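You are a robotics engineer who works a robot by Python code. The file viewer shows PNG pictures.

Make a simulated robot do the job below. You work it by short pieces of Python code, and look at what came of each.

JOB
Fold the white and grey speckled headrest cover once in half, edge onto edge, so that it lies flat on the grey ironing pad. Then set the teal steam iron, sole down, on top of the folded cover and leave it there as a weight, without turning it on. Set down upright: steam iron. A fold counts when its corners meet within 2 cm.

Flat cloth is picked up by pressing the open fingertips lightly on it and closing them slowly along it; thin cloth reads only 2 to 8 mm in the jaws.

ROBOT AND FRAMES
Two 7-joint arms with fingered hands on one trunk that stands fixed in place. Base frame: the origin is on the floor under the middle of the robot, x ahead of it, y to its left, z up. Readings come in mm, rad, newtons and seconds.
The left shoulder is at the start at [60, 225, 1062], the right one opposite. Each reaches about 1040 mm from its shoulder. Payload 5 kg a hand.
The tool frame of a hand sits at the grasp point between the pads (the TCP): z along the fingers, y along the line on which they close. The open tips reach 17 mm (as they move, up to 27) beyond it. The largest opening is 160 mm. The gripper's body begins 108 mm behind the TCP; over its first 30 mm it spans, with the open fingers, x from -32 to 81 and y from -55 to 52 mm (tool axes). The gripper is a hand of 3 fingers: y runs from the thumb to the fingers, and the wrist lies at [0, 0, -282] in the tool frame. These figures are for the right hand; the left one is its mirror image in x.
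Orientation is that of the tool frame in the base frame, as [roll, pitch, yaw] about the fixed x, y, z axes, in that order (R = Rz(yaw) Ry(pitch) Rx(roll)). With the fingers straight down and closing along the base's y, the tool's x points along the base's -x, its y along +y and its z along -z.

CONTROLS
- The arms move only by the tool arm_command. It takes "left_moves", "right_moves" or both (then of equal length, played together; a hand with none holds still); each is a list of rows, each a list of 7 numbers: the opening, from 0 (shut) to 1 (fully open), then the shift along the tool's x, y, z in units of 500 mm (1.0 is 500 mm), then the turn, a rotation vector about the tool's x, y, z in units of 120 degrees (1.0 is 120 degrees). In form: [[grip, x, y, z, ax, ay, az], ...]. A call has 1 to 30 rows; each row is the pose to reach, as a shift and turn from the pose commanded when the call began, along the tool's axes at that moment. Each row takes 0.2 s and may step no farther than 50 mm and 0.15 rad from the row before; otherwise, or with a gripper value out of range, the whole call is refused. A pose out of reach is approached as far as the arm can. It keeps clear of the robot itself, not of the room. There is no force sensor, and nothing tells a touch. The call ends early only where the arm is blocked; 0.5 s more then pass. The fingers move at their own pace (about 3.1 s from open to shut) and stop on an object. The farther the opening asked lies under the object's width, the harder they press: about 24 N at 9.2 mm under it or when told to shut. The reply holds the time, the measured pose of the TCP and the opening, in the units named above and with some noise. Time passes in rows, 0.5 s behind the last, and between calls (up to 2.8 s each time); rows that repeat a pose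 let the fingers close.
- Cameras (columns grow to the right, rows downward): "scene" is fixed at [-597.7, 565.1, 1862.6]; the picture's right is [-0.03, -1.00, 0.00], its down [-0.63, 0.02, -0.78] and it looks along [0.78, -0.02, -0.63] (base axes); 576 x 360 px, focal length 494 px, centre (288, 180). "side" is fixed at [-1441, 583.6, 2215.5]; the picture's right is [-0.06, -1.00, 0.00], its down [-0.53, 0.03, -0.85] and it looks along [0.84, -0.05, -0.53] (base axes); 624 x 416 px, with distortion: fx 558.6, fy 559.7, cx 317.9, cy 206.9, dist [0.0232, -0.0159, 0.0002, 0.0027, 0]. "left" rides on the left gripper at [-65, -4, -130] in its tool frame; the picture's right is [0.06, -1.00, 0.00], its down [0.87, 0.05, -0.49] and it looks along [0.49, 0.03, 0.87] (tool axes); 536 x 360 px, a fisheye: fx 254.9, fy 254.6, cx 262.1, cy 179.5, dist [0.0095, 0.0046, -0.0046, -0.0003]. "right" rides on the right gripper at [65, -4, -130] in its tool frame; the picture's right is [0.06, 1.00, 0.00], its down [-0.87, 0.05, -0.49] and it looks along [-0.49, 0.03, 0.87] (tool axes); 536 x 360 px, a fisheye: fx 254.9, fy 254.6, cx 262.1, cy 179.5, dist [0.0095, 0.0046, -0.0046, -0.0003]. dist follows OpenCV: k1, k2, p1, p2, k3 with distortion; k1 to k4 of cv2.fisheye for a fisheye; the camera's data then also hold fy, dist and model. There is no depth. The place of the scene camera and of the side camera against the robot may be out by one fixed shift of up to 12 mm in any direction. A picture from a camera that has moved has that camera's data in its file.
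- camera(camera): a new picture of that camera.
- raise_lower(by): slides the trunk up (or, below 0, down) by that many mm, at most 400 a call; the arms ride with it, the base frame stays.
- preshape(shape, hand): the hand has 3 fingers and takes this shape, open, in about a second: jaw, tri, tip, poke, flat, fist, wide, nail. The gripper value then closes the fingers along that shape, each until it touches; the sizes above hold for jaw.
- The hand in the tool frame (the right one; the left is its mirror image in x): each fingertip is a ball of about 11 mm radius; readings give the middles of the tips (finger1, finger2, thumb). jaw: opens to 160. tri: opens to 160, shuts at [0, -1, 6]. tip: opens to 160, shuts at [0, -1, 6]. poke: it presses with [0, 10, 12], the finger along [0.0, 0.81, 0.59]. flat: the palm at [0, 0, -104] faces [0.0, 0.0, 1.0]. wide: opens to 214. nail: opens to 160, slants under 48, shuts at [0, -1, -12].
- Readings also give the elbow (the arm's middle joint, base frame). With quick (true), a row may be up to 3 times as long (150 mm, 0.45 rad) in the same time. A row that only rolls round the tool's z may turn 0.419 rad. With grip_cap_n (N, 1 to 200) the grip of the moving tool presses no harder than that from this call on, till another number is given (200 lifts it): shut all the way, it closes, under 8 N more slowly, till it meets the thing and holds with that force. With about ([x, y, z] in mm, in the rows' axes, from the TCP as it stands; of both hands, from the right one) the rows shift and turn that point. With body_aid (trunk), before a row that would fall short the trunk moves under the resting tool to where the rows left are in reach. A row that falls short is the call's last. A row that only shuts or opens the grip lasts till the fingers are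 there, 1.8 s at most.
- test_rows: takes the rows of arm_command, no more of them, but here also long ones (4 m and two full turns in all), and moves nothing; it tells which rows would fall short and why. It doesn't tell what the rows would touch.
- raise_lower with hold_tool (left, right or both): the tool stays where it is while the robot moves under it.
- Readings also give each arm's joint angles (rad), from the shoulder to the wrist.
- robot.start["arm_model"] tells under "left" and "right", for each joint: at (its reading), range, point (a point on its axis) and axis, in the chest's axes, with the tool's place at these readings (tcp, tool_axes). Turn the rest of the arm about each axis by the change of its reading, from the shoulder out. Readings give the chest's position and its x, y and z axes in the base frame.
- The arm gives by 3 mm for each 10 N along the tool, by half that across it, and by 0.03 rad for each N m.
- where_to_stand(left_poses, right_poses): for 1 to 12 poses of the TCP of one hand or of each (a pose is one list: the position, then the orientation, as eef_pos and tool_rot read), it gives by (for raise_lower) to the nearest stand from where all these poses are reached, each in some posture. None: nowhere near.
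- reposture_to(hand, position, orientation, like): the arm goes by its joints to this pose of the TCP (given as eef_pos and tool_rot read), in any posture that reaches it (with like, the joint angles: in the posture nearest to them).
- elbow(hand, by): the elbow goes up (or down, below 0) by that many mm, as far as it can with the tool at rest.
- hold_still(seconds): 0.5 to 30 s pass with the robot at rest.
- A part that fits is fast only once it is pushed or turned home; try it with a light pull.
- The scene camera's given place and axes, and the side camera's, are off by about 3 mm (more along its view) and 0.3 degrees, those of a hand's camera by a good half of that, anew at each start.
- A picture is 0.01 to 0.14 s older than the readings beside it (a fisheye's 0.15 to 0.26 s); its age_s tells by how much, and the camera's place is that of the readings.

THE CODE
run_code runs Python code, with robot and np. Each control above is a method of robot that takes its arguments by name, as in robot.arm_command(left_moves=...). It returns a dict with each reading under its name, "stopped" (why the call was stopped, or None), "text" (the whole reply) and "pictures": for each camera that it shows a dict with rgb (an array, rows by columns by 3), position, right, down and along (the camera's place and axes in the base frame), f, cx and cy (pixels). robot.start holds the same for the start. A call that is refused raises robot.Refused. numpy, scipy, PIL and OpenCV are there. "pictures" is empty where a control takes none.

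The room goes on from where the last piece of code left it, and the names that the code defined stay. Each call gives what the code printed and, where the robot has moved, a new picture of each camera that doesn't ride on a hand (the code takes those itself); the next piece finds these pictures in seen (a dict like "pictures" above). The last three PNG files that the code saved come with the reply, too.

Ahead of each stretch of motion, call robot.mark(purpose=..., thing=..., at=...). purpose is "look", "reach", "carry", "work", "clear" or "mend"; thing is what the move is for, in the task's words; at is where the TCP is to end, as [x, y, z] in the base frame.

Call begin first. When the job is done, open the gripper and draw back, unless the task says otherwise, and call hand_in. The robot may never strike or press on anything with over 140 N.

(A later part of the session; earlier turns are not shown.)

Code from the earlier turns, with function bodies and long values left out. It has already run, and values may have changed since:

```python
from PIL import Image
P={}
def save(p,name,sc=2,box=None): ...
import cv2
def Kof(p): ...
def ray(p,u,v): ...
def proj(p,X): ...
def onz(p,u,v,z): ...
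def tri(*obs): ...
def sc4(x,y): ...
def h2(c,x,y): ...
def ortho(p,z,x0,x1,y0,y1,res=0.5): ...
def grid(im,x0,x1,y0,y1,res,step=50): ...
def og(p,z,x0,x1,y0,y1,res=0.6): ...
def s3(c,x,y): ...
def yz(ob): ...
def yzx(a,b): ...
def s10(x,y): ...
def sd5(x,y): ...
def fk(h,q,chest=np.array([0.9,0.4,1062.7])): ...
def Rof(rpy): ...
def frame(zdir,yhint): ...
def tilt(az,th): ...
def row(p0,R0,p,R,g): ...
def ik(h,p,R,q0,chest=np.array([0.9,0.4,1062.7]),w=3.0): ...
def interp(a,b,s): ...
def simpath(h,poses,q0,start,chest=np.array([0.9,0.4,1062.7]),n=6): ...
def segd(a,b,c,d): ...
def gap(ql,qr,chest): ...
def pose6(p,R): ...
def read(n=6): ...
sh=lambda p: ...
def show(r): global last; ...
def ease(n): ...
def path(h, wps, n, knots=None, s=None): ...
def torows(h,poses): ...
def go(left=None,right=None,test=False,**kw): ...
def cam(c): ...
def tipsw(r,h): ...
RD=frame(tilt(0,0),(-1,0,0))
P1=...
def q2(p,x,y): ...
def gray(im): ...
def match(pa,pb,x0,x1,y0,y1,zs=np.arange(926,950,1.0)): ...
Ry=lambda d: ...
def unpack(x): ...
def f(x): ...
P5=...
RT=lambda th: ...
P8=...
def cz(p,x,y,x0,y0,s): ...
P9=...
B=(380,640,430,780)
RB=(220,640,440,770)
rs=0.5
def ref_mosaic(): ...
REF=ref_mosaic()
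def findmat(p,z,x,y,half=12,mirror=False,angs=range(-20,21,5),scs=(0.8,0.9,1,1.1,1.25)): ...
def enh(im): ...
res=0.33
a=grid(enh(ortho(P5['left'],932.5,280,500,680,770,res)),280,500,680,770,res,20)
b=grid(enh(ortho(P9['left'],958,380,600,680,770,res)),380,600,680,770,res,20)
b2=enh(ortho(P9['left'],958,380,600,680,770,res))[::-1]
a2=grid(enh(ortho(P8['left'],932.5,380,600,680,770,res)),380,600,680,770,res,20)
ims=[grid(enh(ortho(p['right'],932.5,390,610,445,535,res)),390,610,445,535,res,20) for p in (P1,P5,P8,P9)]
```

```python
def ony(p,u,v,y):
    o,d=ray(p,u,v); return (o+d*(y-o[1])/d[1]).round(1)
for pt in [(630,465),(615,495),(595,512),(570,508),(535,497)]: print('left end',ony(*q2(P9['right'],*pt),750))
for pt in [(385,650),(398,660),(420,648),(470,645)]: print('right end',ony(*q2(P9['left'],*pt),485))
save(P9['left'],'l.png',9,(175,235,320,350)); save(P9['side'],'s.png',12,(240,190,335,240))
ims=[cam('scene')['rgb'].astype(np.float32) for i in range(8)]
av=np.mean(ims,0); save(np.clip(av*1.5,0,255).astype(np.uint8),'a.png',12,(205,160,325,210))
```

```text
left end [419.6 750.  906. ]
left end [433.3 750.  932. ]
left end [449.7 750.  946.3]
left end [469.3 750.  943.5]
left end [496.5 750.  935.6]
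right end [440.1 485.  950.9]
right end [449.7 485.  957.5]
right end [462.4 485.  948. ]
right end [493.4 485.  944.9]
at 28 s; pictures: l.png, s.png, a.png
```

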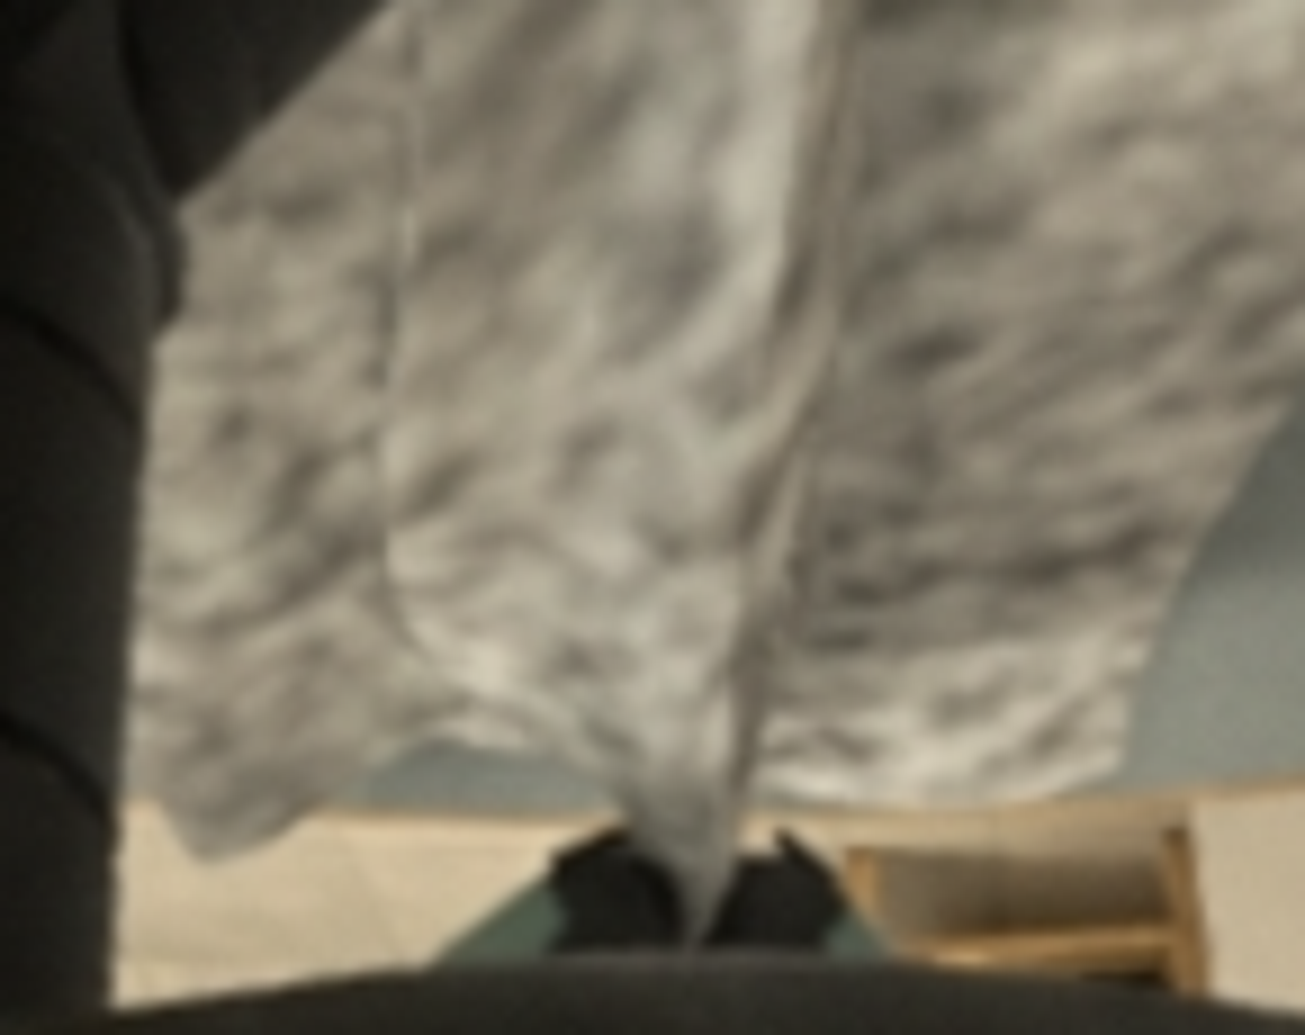

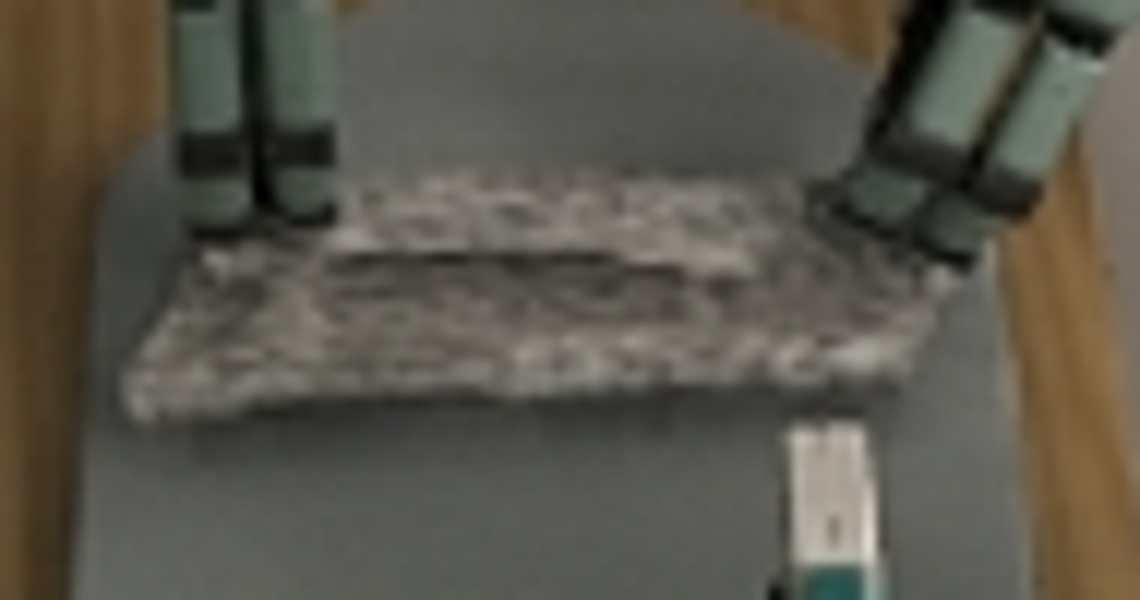

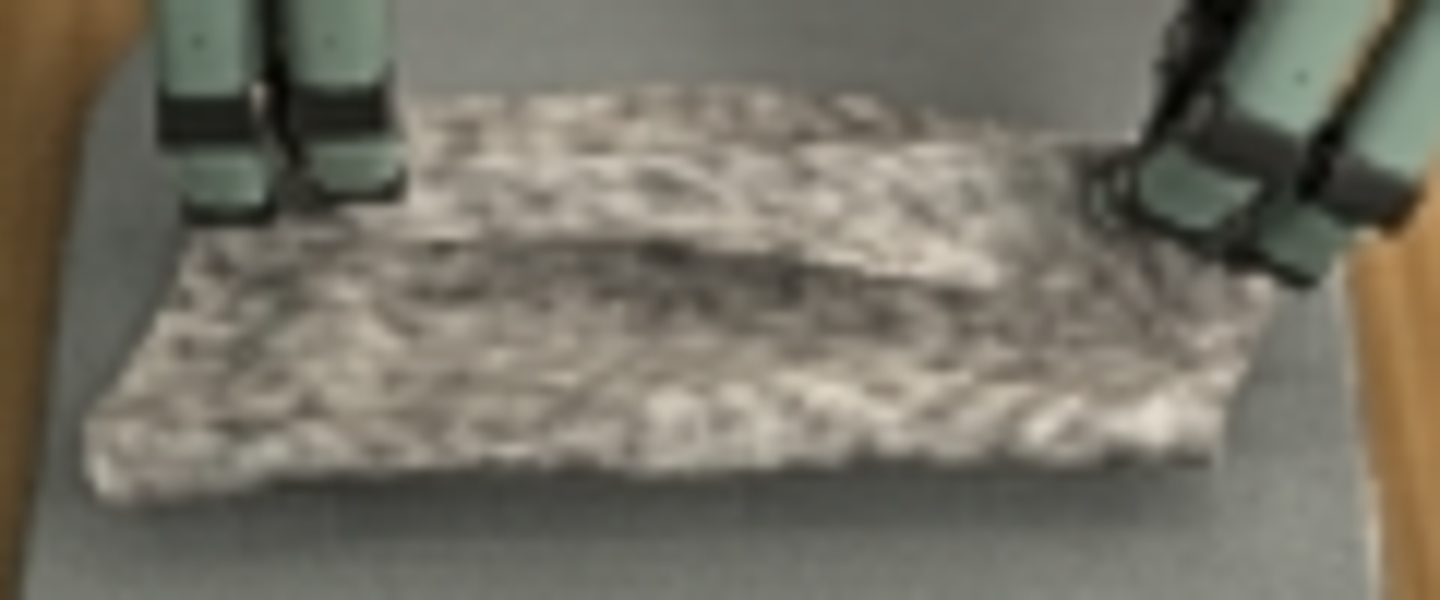

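```python
from scipy.ndimage import map_coordinates, gaussian_filter
from scipy.optimize import minimize
def G(p): return cv2.cvtColor(p['rgb'],cv2.COLOR_RGB2GRAY).astype(np.float32)
def samp(p,g,X):
    uv=proj(p,X); return map_coordinates(g,[uv[:,1],uv[:,0]],order=1,mode='constant')
def mk_ref(p,box,rs=0.5):
    g=cv2.cvtColor(ortho(p,932.5,*box,rs),cv2.COLOR_RGB2GRAY).astype(np.float32); g=np.log(g+5)
    return gaussian_filter(g,2)-gaussian_filter(g,16)
def search(p,poly,z,refp,box,mirror,xr,yr,angs=np.arange(-16,17,2),scs=(0.85,0.92,1,1.08,1.16)):
    rs=0.5; poly=np.array(poly,float); c=poly.mean(0); H=60
    g=np.log(cv2.cvtColor(ortho(p,z,c[0]-H,c[0]+H,c[1]-H,c[1]+H,rs),cv2.COLOR_RGB2GRAY).astype(np.float32)+5)
    m=np.zeros(g.shape,np.uint8); cv2.fillPoly(m,[np.round(np.stack([(c[1]+H-poly[:,1])/rs,(c[0]+H-poly[:,0])/rs],1)).astype(np.int32)],1)
    mf=m.astype(np.float32); t=(gaussian_filter(g*mf,2)/np.maximum(gaussian_filter(mf,2),1e-3)-gaussian_filter(g*mf,16)/np.maximum(gaussian_filter(mf,16),1e-3))*mf
    if mirror: t=t[::-1].copy(); mf=mf[::-1].copy()
    bx=(xr[0]-H,xr[1]+H,yr[0]-H,yr[1]+H); R=mk_ref(refp,bx); out=[]
    n=t.shape[0]//2
    for a in angs:
      for sx in scs:
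        M=cv2.getRotationMatrix2D((n,n),float(a),1.0); M[1]*=sx; M[1,2]+=n*(1-sx)
        tt=cv2.warpAffine(t,M,t.shape[::-1]); mm=cv2.warpAffine(mf,M,t.shape[::-1])
        num=cv2.matchTemplate(R,tt,cv2.TM_CCORR); den=np.sqrt(cv2.matchTemplate(R*R,mm,cv2.TM_CCORR)*(tt*tt).sum())
        s=num/den; i,j=np.unravel_index(s.argmax(),s.shape); out.append((round(float(s.max()),2),xr[1]-i*rs,yr[1]-j*rs,int(a),sx))
    out.sort(reverse=True); print('centre',c,[tuple(map(float,o)) for o in out[:4]])
for z in (945,955):
    search(P9['left'],[(452,746),(475,746),(520,736),(520,726),(490,719),(470,712),(452,712)],z,P5['left'],None,True,(330,460),(705,745))
    search(P9['left'],[(452,746),(475,746),(520,736),(520,726),(490,719),(470,712),(452,712)],z,P1['left'],None,True,(330,460),(705,745))
Image.fromarray(np.vstack([og(P9['left'],z,430,570,470,760,0.3) for z in (948,965)])).save('a.png')
```

```text
centre [482.71428571 728.14285714] [(0.69, 399.5, 726.5, -2.0, 1.0), (0.68, 399.5, 726.5, -4.0, 1.0), (0.68, 399.0, 726.5, -2.0, 0.92), (0.66, 399.5, 726.5, 0.0, 1.0)]
centre [482.71428571 728.14285714] [(0.75, 399.0, 726.5, -2.0, 1.0), (0.73, 399.0, 726.5, -4.0, 1.0), (0.73, 398.5, 726.5, -2.0, 0.92), (0.72, 399.0, 726.5, 0.0, 1.0)]
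centre [482.71428571 728.14285714] [(0.58, 343.5, 715.0, 16.0, 0.85), (0.57, 344.0, 714.5, 14.0, 0.85), (0.56, 345.0, 714.5, 12.0, 0.85), (0.55, 344.0, 714.5, 16.0, 0.92)]
centre [482.71428571 728.14285714] [(0.59, 403.0, 724.0, 0.0, 0.92), (0.59, 402.5, 724.0, -2.0, 0.92), (0.58, 403.0, 724.0, 2.0, 0.92), (0.58, 403.0, 724.0, 0.0, 1.0)]
at 28 s; pictures: a.png
```

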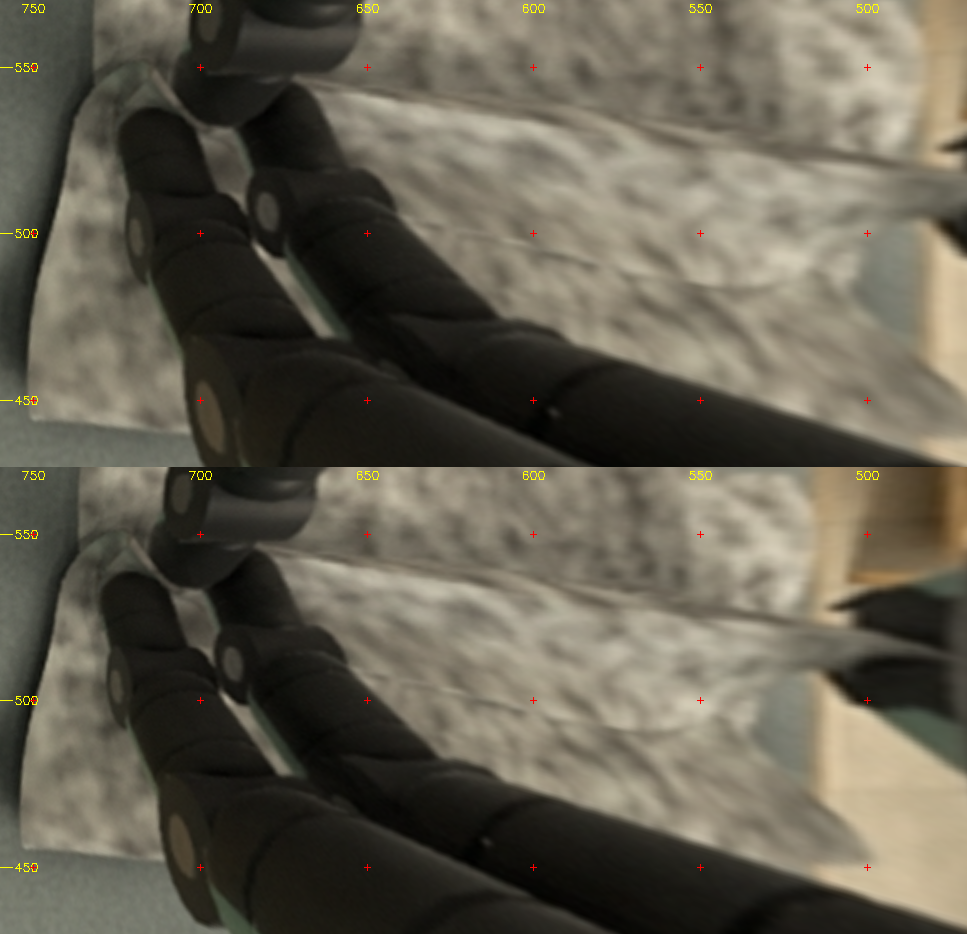

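```python
for z in (942,948,954):
    print(z)
    search(P9['left'],[(488,615),(480,570),(476,520),(455,510),(445,520),(465,580),(472,612)],z,P['left'],None,True,(330,460),(530,610))
    search(P9['right'],[(452,560),(452,660),(485,660),(485,560)],z,P['left'],None,True,(330,460),(570,650))
print('flap')
for z in (958,965,972):
    search(P9['left'],[(535,650),(528,560),(495,560),(505,640)],z,P['left'],None,False,(250,330),(560,660))
print('scene')
ps=dict(P9['scene']); ps['rgb']=av.astype(np.uint8)
for z in (942,950):
  for y in (530,600,680):
    search(ps,[(455,y-40),(455,y+40),(495,y+40),(495,y-40)],z,P['left'],None,True,(330,460),(y-25,y+25))
Image.fromarray(np.vstack([og(P9['right'],z,420,570,450,760,0.3) for z in (948,)]+[og(ps,948,420,570,450,760,0.3)])).save('a.png')
```

```text
942
centre [468.71428571 561.        ] [(0.43, 334.5, 533.0, 16.0, 1.16), (0.41, 333.5, 533.5, 16.0, 1.08), (0.38, 361.0, 563.0, 14.0, 0.85), (0.38, 361.0, 563.0, 12.0, 0.92)]
centre [468.5 610. ] [(0.35, 335.0, 581.0, 6.0, 0.92), (0.35, 334.5, 581.0, 6.0, 0.85), (0.35, 334.0, 581.0, 4.0, 0.85), (0.35, 334.0, 581.0, 2.0, 0.85)]
948
centre [468.71428571 561.        ] [(0.42, 433.0, 603.0, 16.0, 0.85), (0.4, 433.0, 602.5, 14.0, 0.92), (0.4, 432.5, 602.5, 14.0, 0.85), (0.39, 434.0, 602.5, 16.0, 0.92)]
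centre [468.5 610. ] [(0.34, 456.0, 639.0, 10.0, 1.08), (0.33, 456.5, 639.0, 12.0, 1.16), (0.33, 456.5, 639.0, 12.0, 1.08), (0.33, 456.0, 639.5, 8.0, 1.0)]
954
centre [468.71428571 561.        ] [(0.41, 437.0, 597.0, 16.0, 0.85), (0.4, 460.0, 610.0, -14.0, 1.16), (0.4, 460.0, 610.0, -16.0, 1.08), (0.4, 460.0, 610.0, -16.0, 1.0)]
centre [468.5 610. ] [(0.41, 454.5, 650.0, 8.0, 1.08), (0.4, 455.5, 650.0, 4.0, 0.92), (0.4, 455.0, 650.0, 8.0, 1.0), (0.4, 455.0, 650.0, 6.0, 1.0)]
flap
centre [515.75 602.5 ] [(0.46, 279.5, 620.0, 0.0, 1.16), (0.44, 280.5, 621.0, -2.0, 1.16), (0.44, 279.0, 619.5, 2.0, 1.16), (0.44, 255.0, 591.5, 16.0, 0.85)]
centre [515.75 602.5 ] [(0.52, 277.5, 610.5, 0.0, 1.16), (0.5, 277.5, 610.5, 2.0, 1.16), (0.48, 277.5, 610.5, -2.0, 1.16), (0.46, 278.0, 611.0, -2.0, 1.08)]
centre [515.75 602.5 ] [(0.6, 276.0, 601.0, 2.0, 1.16), (0.58, 276.5, 601.5, 0.0, 1.16), (0.55, 275.5, 601.0, 4.0, 1.16), (0.54, 276.5, 601.0, 0.0, 1.08)]
scene
centre [475. 530.] [(0.53, 436.5, 530.0, 6.0, 1.0), (0.53, 436.5, 529.5, 8.0, 1.0), (0.53, 436.0, 530.0, 6.0, 1.08), (0.52, 436.0, 529.5, 8.0, 1.08)]
centre [475. 600.] [(0.63, 433.5, 600.5, 2.0, 0.85), (0.62, 433.5, 601.0, 0.0, 0.85), (0.6, 433.5, 601.0, 0.0, 0.92), (0.6, 433.0, 600.5, 2.0, 0.92)]
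centre [475. 680.] [(0.65, 425.5, 681.5, 2.0, 1.08), (0.65, 425.0, 682.0, 0.0, 1.08), (0.65, 424.5, 682.0, 0.0, 1.16), (0.64, 425.0, 681.5, 2.0, 1.16)]
centre [475. 530.] [(0.51, 396.5, 527.5, 6.0, 1.0), (0.51, 396.5, 527.0, 6.0, 1.08), (0.51, 396.5, 527.0, 4.0, 1.08), (0.5, 397.0, 527.5, 8.0, 1.08)]
centre [475. 600.] [(0.48, 397.0, 594.5, -4.0, 1.16), (0.47, 425.5, 600.5, 2.0, 0.85), (0.47, 397.5, 594.5, -6.0, 1.16), (0.46, 426.0, 601.0, 0.0, 0.85)]
centre [475. 680.] [(0.55, 413.0, 683.5, -2.0, 1.16), (0.55, 412.0, 684.0, -4.0, 1.16), (0.54, 413.5, 683.5, 0.0, 1.16), (0.54, 411.0, 684.0, -6.0, 1.16)]
at 28 s; pictures: a.png
```

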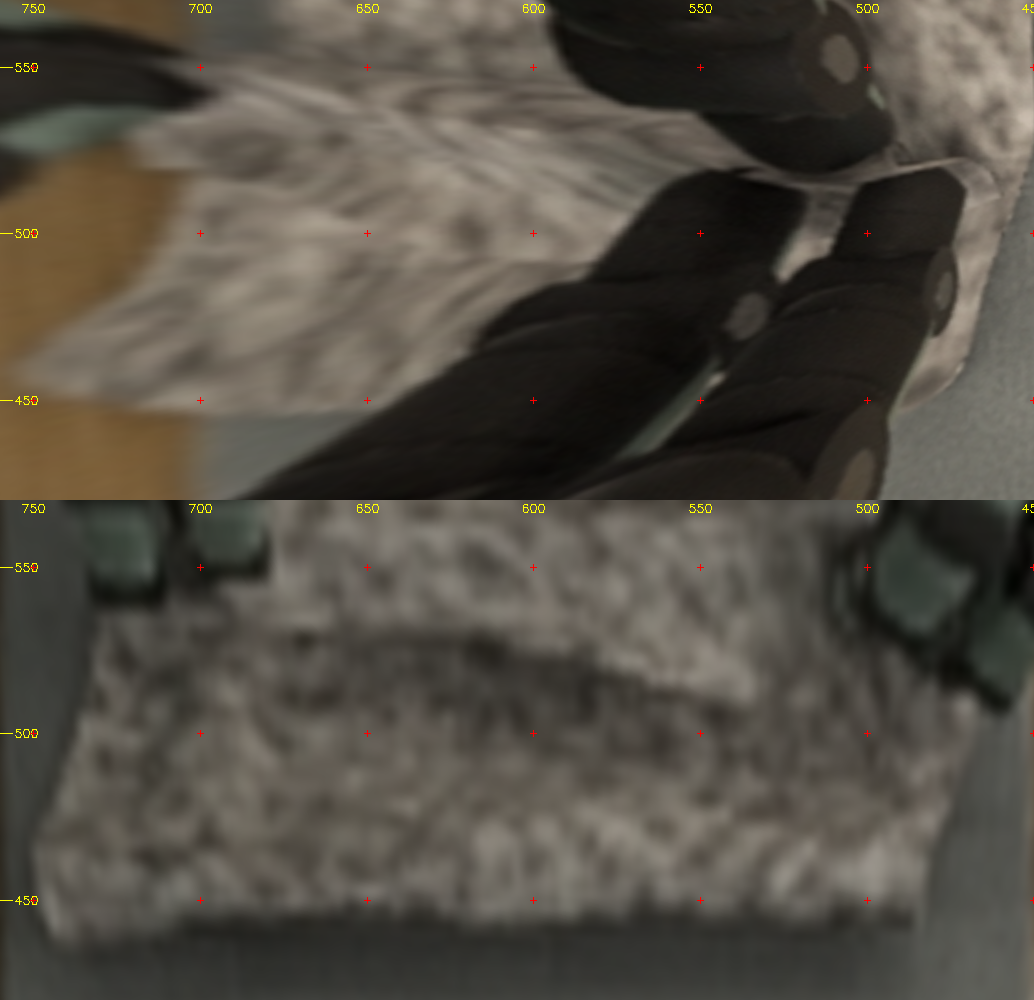

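```python
L=path('left',[((515,700,985),RD,0),((503,696,984),RD,0),((510,696,968),RD,0)],10)
Rr=path('right',[((505,483,988),RT(27),0),((498,479,987),RT(26),0),((505,479,971),RT(25),0)],10)
if go(L,Rr,test=True):
    robot.mark(purpose='mend',thing='headrest cover',at=[510,696,968])
    r=go(L,Rr)
    P10={c:cam(c) for c in('left','right','scene','side')}
    save(P10['left'],'l.png'); save(P10['right'],'r.png')
def avg(c,n=8):
    p=dict(cam(c)); p['rgb']=np.mean([cam(c)['rgb'].astype(np.float32) for i in range(n)],0).round().astype(np.uint8); return p
P10['scene']=avg('scene')
save(np.clip(P10['scene']['rgb']*1.5,0,255).astype(np.uint8),'a.png',12,(205,160,325,215))
```

```text
['every row is in reach']
t 30.3 stopped None chest [1.0, -0.1, 1177.5]
left [511.3, 694.4, 967.9] [-3.141, -0.003, -1.572] gap 0.0 tips [[-15.0, 10.7, 6.5], [15.0, 3.7, 2.8], [-0.5, -5.9, 2.6]] 
    q [0.569, 0.639, -0.302, 1.264, -0.4, 1.189, 2.054] elbow [280.6, 473.3, 1404.9]
right [503.9, 479.3, 971.1] [3.141, 0.438, -1.569] gap 6.0 tips [[14.7, 9.8, 4.5], [-15.3, 9.5, 5.2], [0.4, -8.5, 1.7]] 
    q [-0.759, 1.485, 0.454, 0.703, -0.787, 1.115, -2.379] elbow [339.2, 47.5, 1276.8]
["left joints allow a turn about the tool's z of: [5.411, -1.745]", "right joints allow a turn about the tool's z of: [5.934, -0.698]"]
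   left meas-cmd [ 1.3 -1.6 -0.1] [-0.003 -0.001 -0.001]
   right meas-cmd [-1.1  0.3  0.1] [0.002 0.001 0.002]
at 31 s; pictures: scene, side, l.png, r.png, a.png
```

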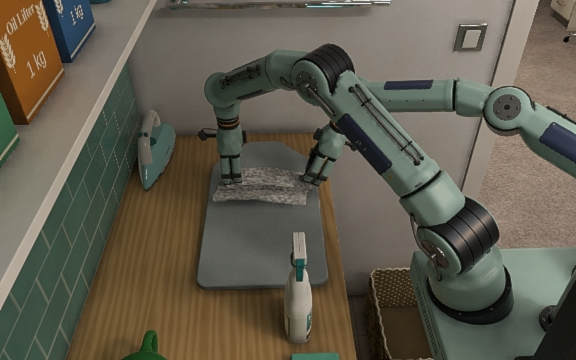

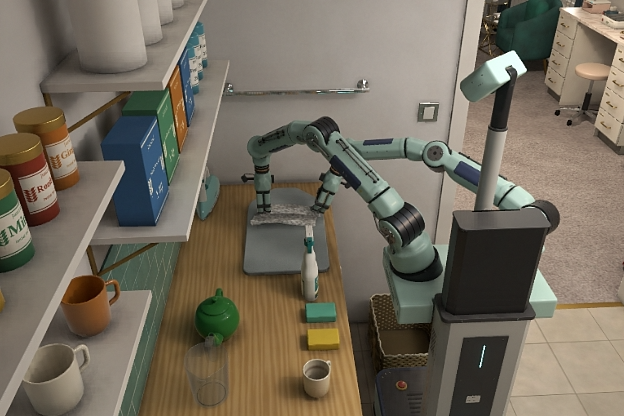

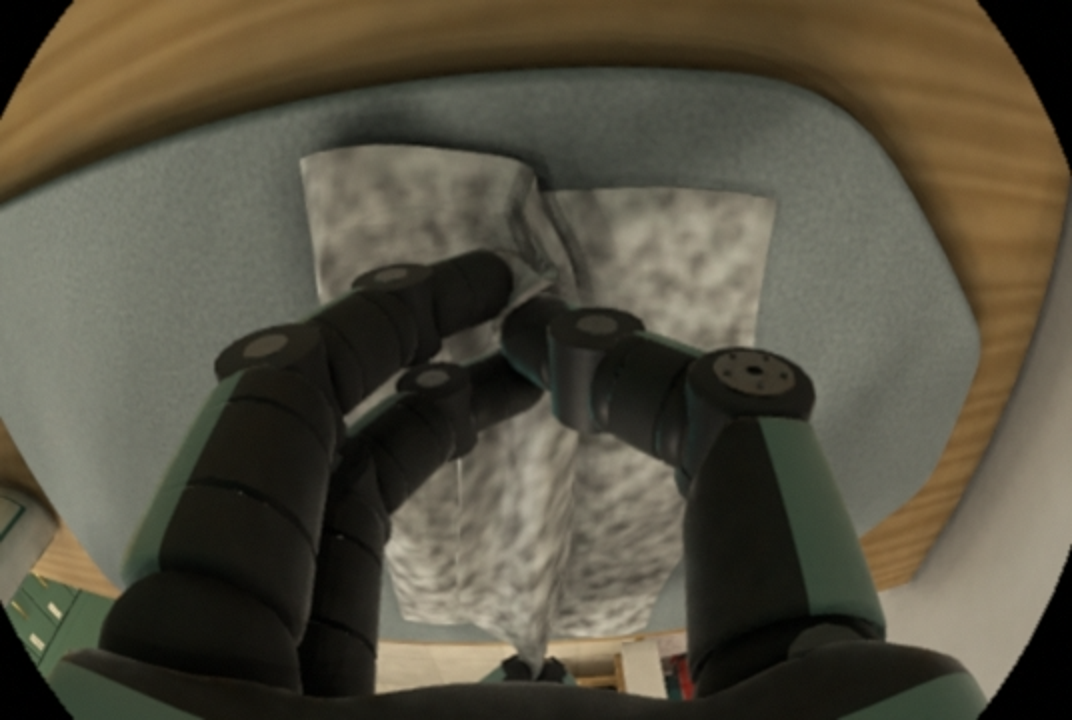

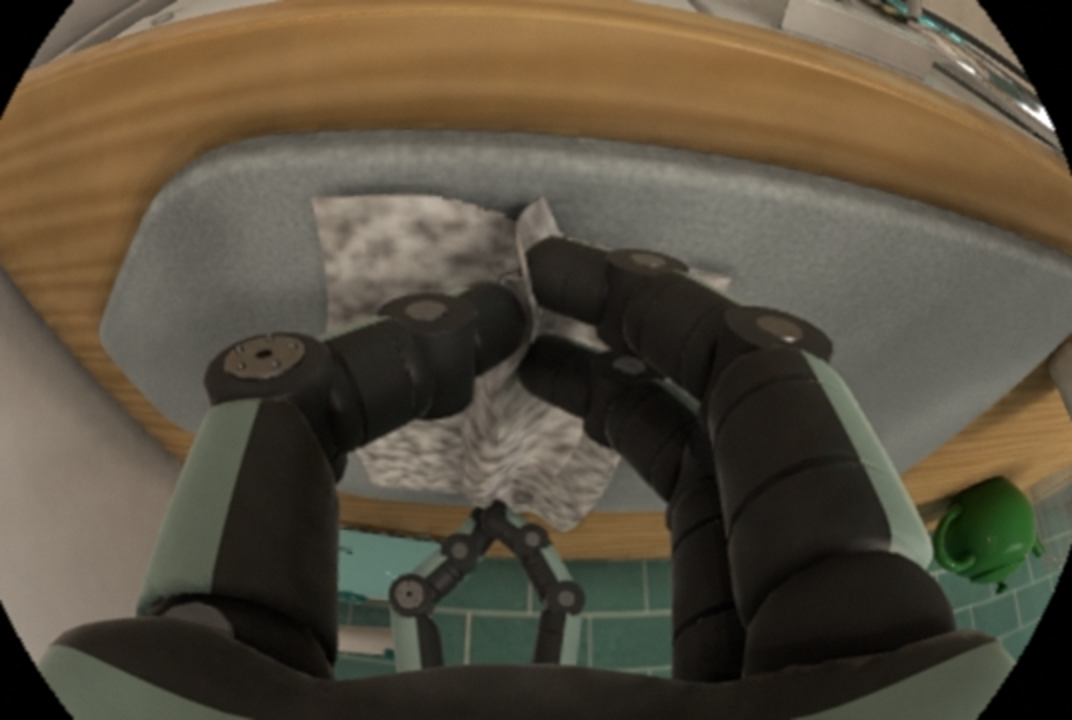

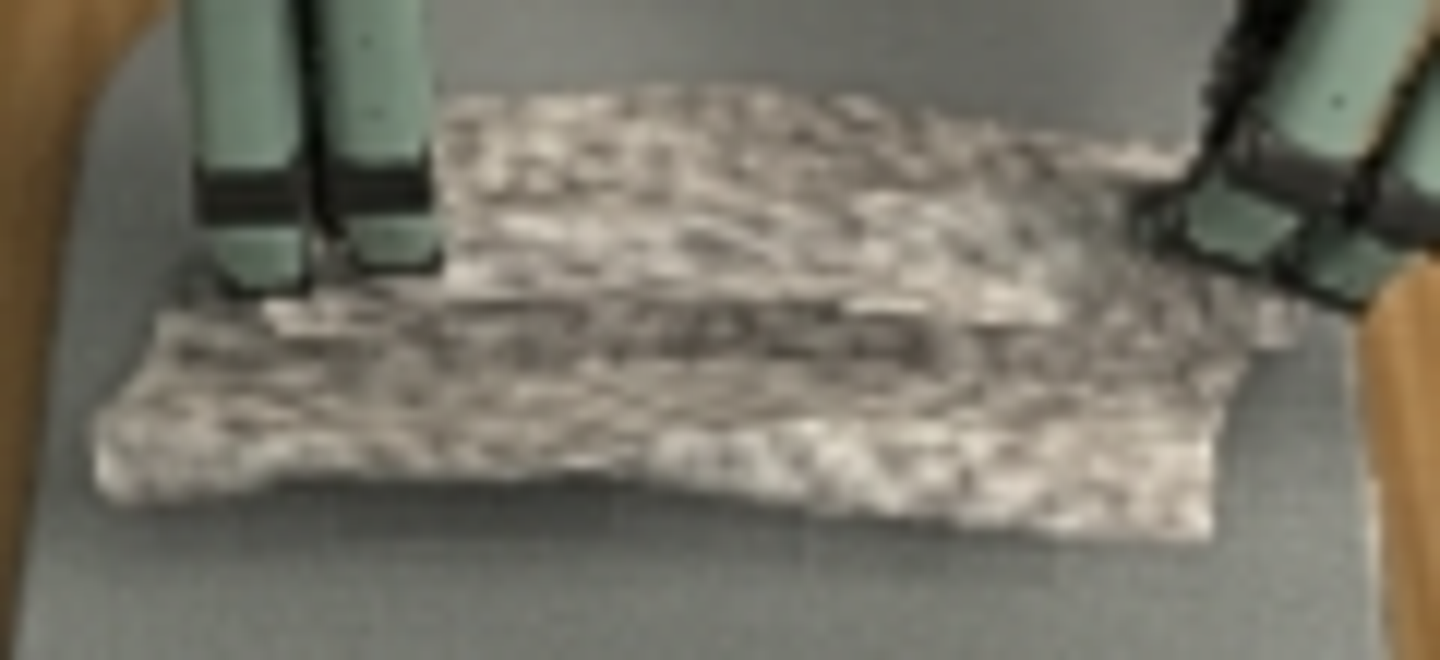

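```python
print('FL',onz(*q2(P10['left'],775,198),932.5),'FR',onz(*q2(P10['right'],312,197),932.5))
print('fold left',tri(q2(P10['left'],300,160),cz(P10['scene'],97,450,205,160,12)))
print('fold right',tri(q2(P10['right'],730,278),cz(P10['scene'],1212,520,205,160,12)),tri(q2(P10['right'],730,278),q2(P10['left'],403,618)))
for z in (942,948,954):
    search(P10['left'],[(452,746),(475,746),(505,738),(505,724),(480,712),(452,708)],z,P1['left'],None,True,(330,460),(705,745))
for z in (945,952):
  for y in (520,560,620,690):
    search(P10['scene'],[(445,y-30),(445,y+30),(485,y+30),(485,y-30)],z,P['left'],None,True,(360,460),(y-15,y+15),angs=np.arange(-10,11,2))
Image.fromarray(np.vstack([og(P10['right'],940,400,610,450,760,0.35),og(P10['left'],940,400,610,450,760,0.35)])).save('a.png')
save(P10['left'],'l.png',7,(140,60,320,200)); save(P10['left'],'r.png',9,(175,235,345,350))
```

```text
FL [601.44352234 725.81588499 932.5       ] FR [576.65771078 461.30253818 932.5       ]
fold left (array([449. , 747.6, 953.2]), [2.4, 2.4])
fold right (array([432.7, 484.3, 937.8]), [2.0, 2.0]) (array([425.8, 488.7, 931.9]), [2.4, 2.4])
centre [478.16666667 729.        ] [(0.76, 404.5, 727.0, -2.0, 1.0), (0.76, 404.5, 727.0, -4.0, 1.0), (0.75, 404.0, 727.0, -2.0, 0.92), (0.74, 404.5, 727.0, 0.0, 1.0)]
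centre [478.16666667 729.        ] [(0.63, 405.0, 725.5, -2.0, 0.92), (0.62, 405.5, 725.5, -4.0, 1.0), (0.62, 405.0, 725.5, -2.0, 1.0), (0.62, 405.0, 725.5, -4.0, 0.92)]
centre [478.16666667 729.        ] [(0.48, 406.5, 724.0, -2.0, 1.0), (0.47, 406.5, 724.5, -4.0, 1.0), (0.47, 406.5, 724.5, -4.0, 0.92), (0.47, 406.5, 724.0, 0.0, 1.0)]
centre [465. 520.] [(0.6, 399.0, 522.0, 0.0, 1.16), (0.6, 398.5, 522.0, 2.0, 1.08), (0.6, 398.5, 522.0, 0.0, 1.08), (0.59, 399.0, 522.0, 2.0, 1.16)]
centre [465. 560.] [(0.44, 380.0, 546.5, 2.0, 0.85), (0.43, 380.0, 546.5, 4.0, 0.85), (0.42, 380.0, 546.5, 0.0, 0.85), (0.41, 451.5, 569.5, -2.0, 1.16)]
centre [465. 620.] [(0.42, 377.0, 633.5, -8.0, 1.08), (0.41, 377.0, 633.5, -10.0, 1.08), (0.4, 377.5, 633.5, -8.0, 1.0), (0.4, 377.5, 633.5, -10.0, 1.0)]
centre [465. 690.] [(0.41, 407.5, 691.5, -8.0, 0.92), (0.41, 407.0, 691.5, -10.0, 0.92), (0.39, 408.5, 691.5, -6.0, 0.85), (0.39, 408.0, 692.0, -10.0, 0.85)]
centre [465. 520.] [(0.62, 390.0, 522.5, 0.0, 1.08), (0.61, 390.0, 522.5, 0.0, 1.16), (0.61, 390.0, 522.5, -2.0, 1.08), (0.61, 389.5, 522.0, 0.0, 1.0)]
centre [465. 560.] [(0.61, 389.0, 563.5, 0.0, 0.85), (0.61, 388.5, 562.5, -2.0, 0.85), (0.6, 389.5, 564.0, 2.0, 0.85), (0.6, 388.5, 562.0, -4.0, 0.85)]
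centre [465. 620.] [(0.49, 394.0, 623.0, -8.0, 1.08), (0.49, 394.0, 622.5, -10.0, 1.08), (0.48, 394.5, 622.5, -8.0, 1.16), (0.48, 394.5, 622.0, -10.0, 1.16)]
centre [465. 690.] [(0.39, 451.0, 684.5, 10.0, 1.16), (0.37, 450.5, 684.5, 8.0, 1.16), (0.35, 451.5, 684.5, 10.0, 1.08), (0.35, 435.5, 675.0, -10.0, 0.85)]
at 31 s; pictures: a.png, l.png, r.png
```

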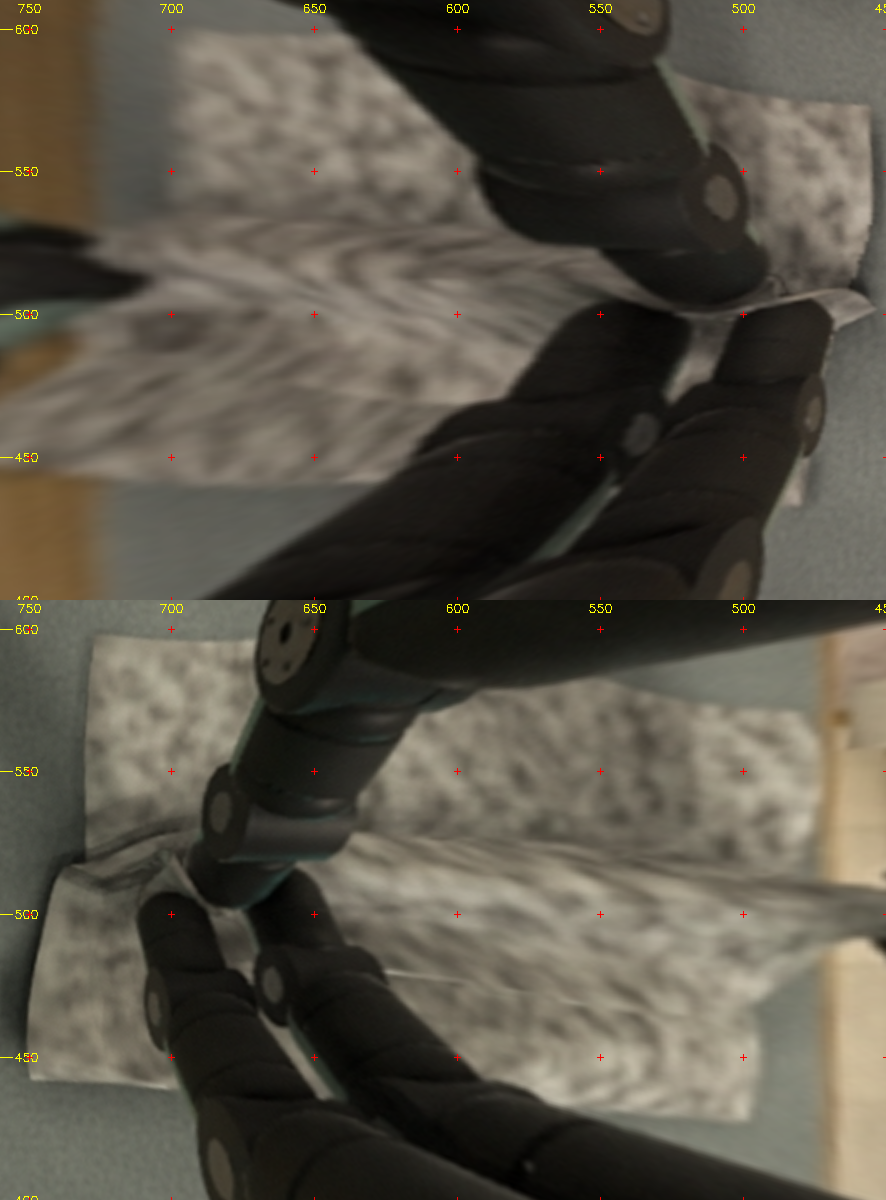

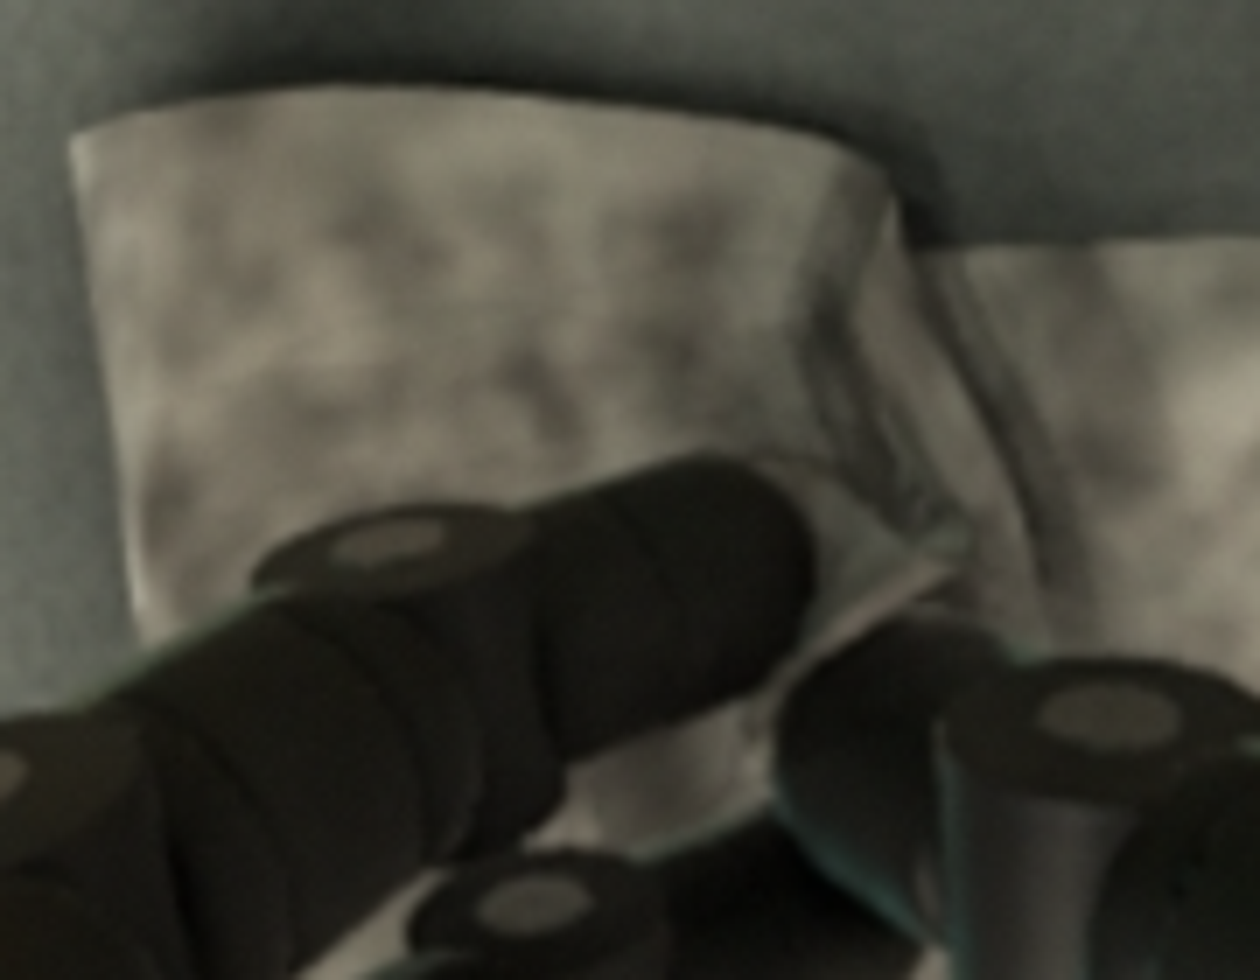

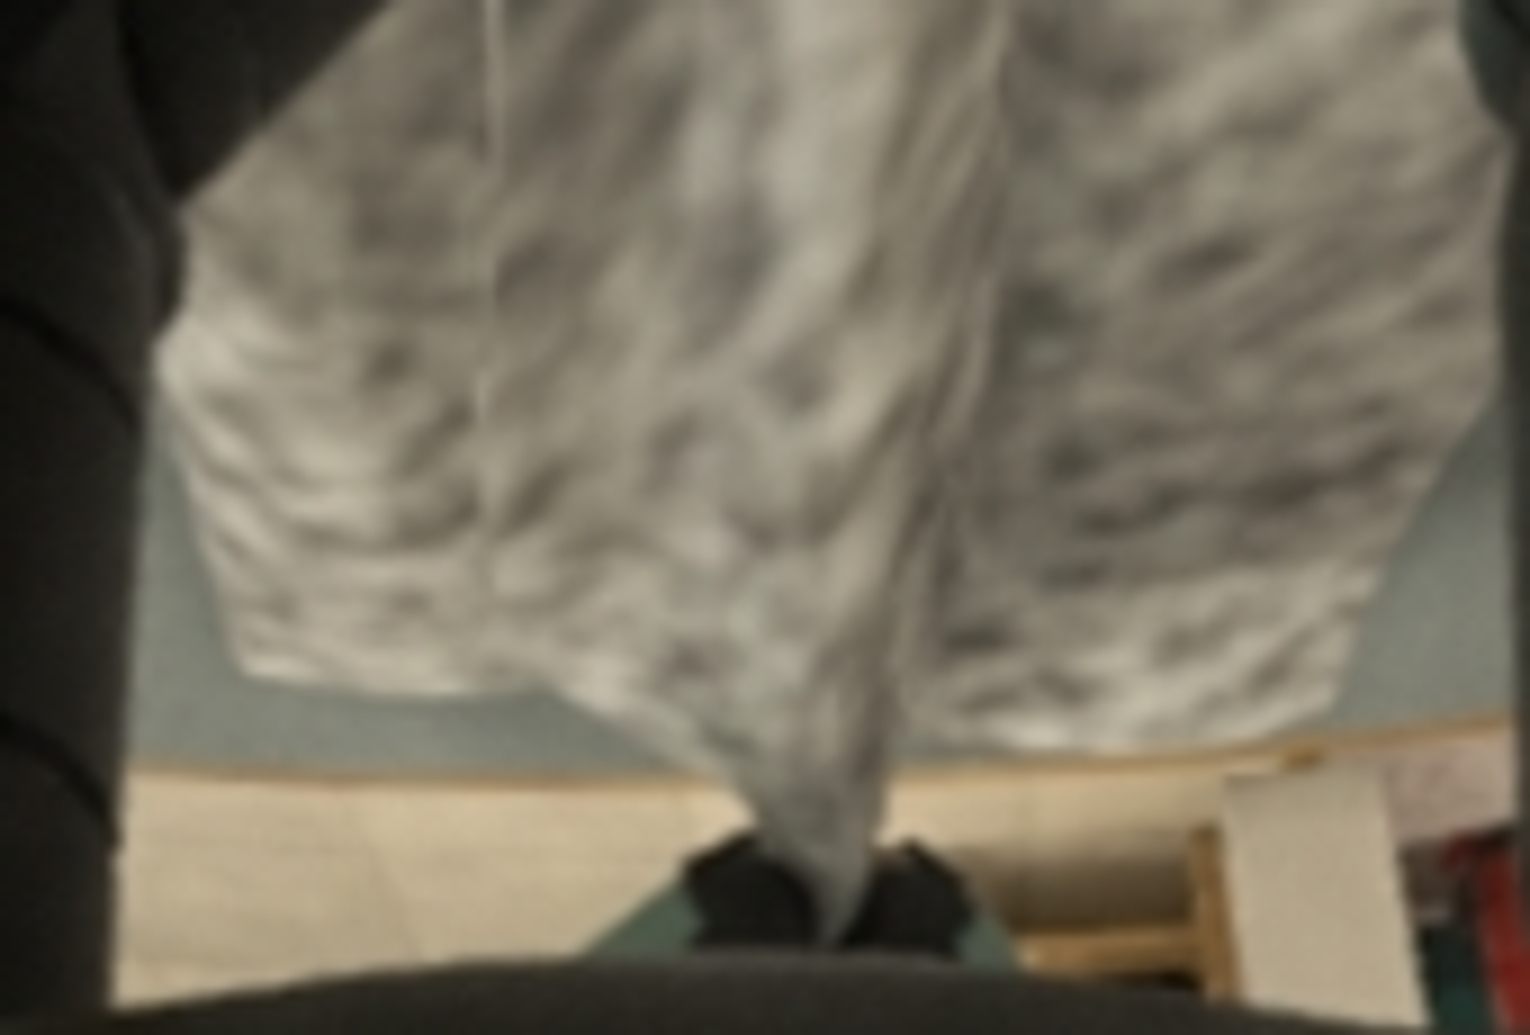

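```python
L=path('left',[((485,698,1010),RD,0),((440,701,1036),RD,0),((402,702,1038),RD,0)],12)
Rr=path('right',[((468,481,1012),RT(23),0),((415,484,1036),RT(20),0),((368,486,1034),RT(16),0)],12)
if go(L,Rr,test=True):
    robot.mark(purpose='mend',thing='headrest cover',at=[402,702,1038])
    r=go(L,Rr)
    P11={c:cam(c) for c in('left','right','side')}
    save(P11['left'],'l.png'); save(P11['right'],'r.png')
    P11['scene']=avg('scene')
    save(np.clip(P11['scene']['rgb']*1.5,0,255).astype(np.uint8),'a.png',10,(200,160,335,230))
```

```text
['every row is in reach']
t 33.5 stopped None chest [-0.1, 0.5, 1178.4]
left [402.2, 700.5, 1037.2] [-3.141, -0.005, -1.572] gap 0.0 tips [[-15.0, 10.7, 6.5], [15.1, 2.7, 4.8], [-0.5, -5.9, 2.6]] 
    q [0.599, 0.372, -0.358, 1.515, -0.417, 1.176, 1.941] elbow [201.6, 454.4, 1478.1]
right [366.4, 485.6, 1033.5] [3.141, 0.28, -1.568] gap 4.7 tips [[15.4, 10.4, 4.6], [-15.3, 9.5, 5.2], [0.4, -8.5, 1.7]] 
    q [-0.951, 1.328, 0.428, 0.89, -0.866, 1.265, -2.145] elbow [277.2, 68.3, 1352.0]
["left joints allow a turn about the tool's z of: [5.236, -1.571]", "right joints allow a turn about the tool's z of: [5.934, -0.873]"]
   left meas-cmd [ 0.2 -1.5 -0.8] [-0.005 -0.001 -0.001]
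   right meas-cmd [-1.6 -0.4 -0.5] [0.001 0.001 0.003]
at 35 s; pictures: scene, side, l.png, r.png, a.png
```

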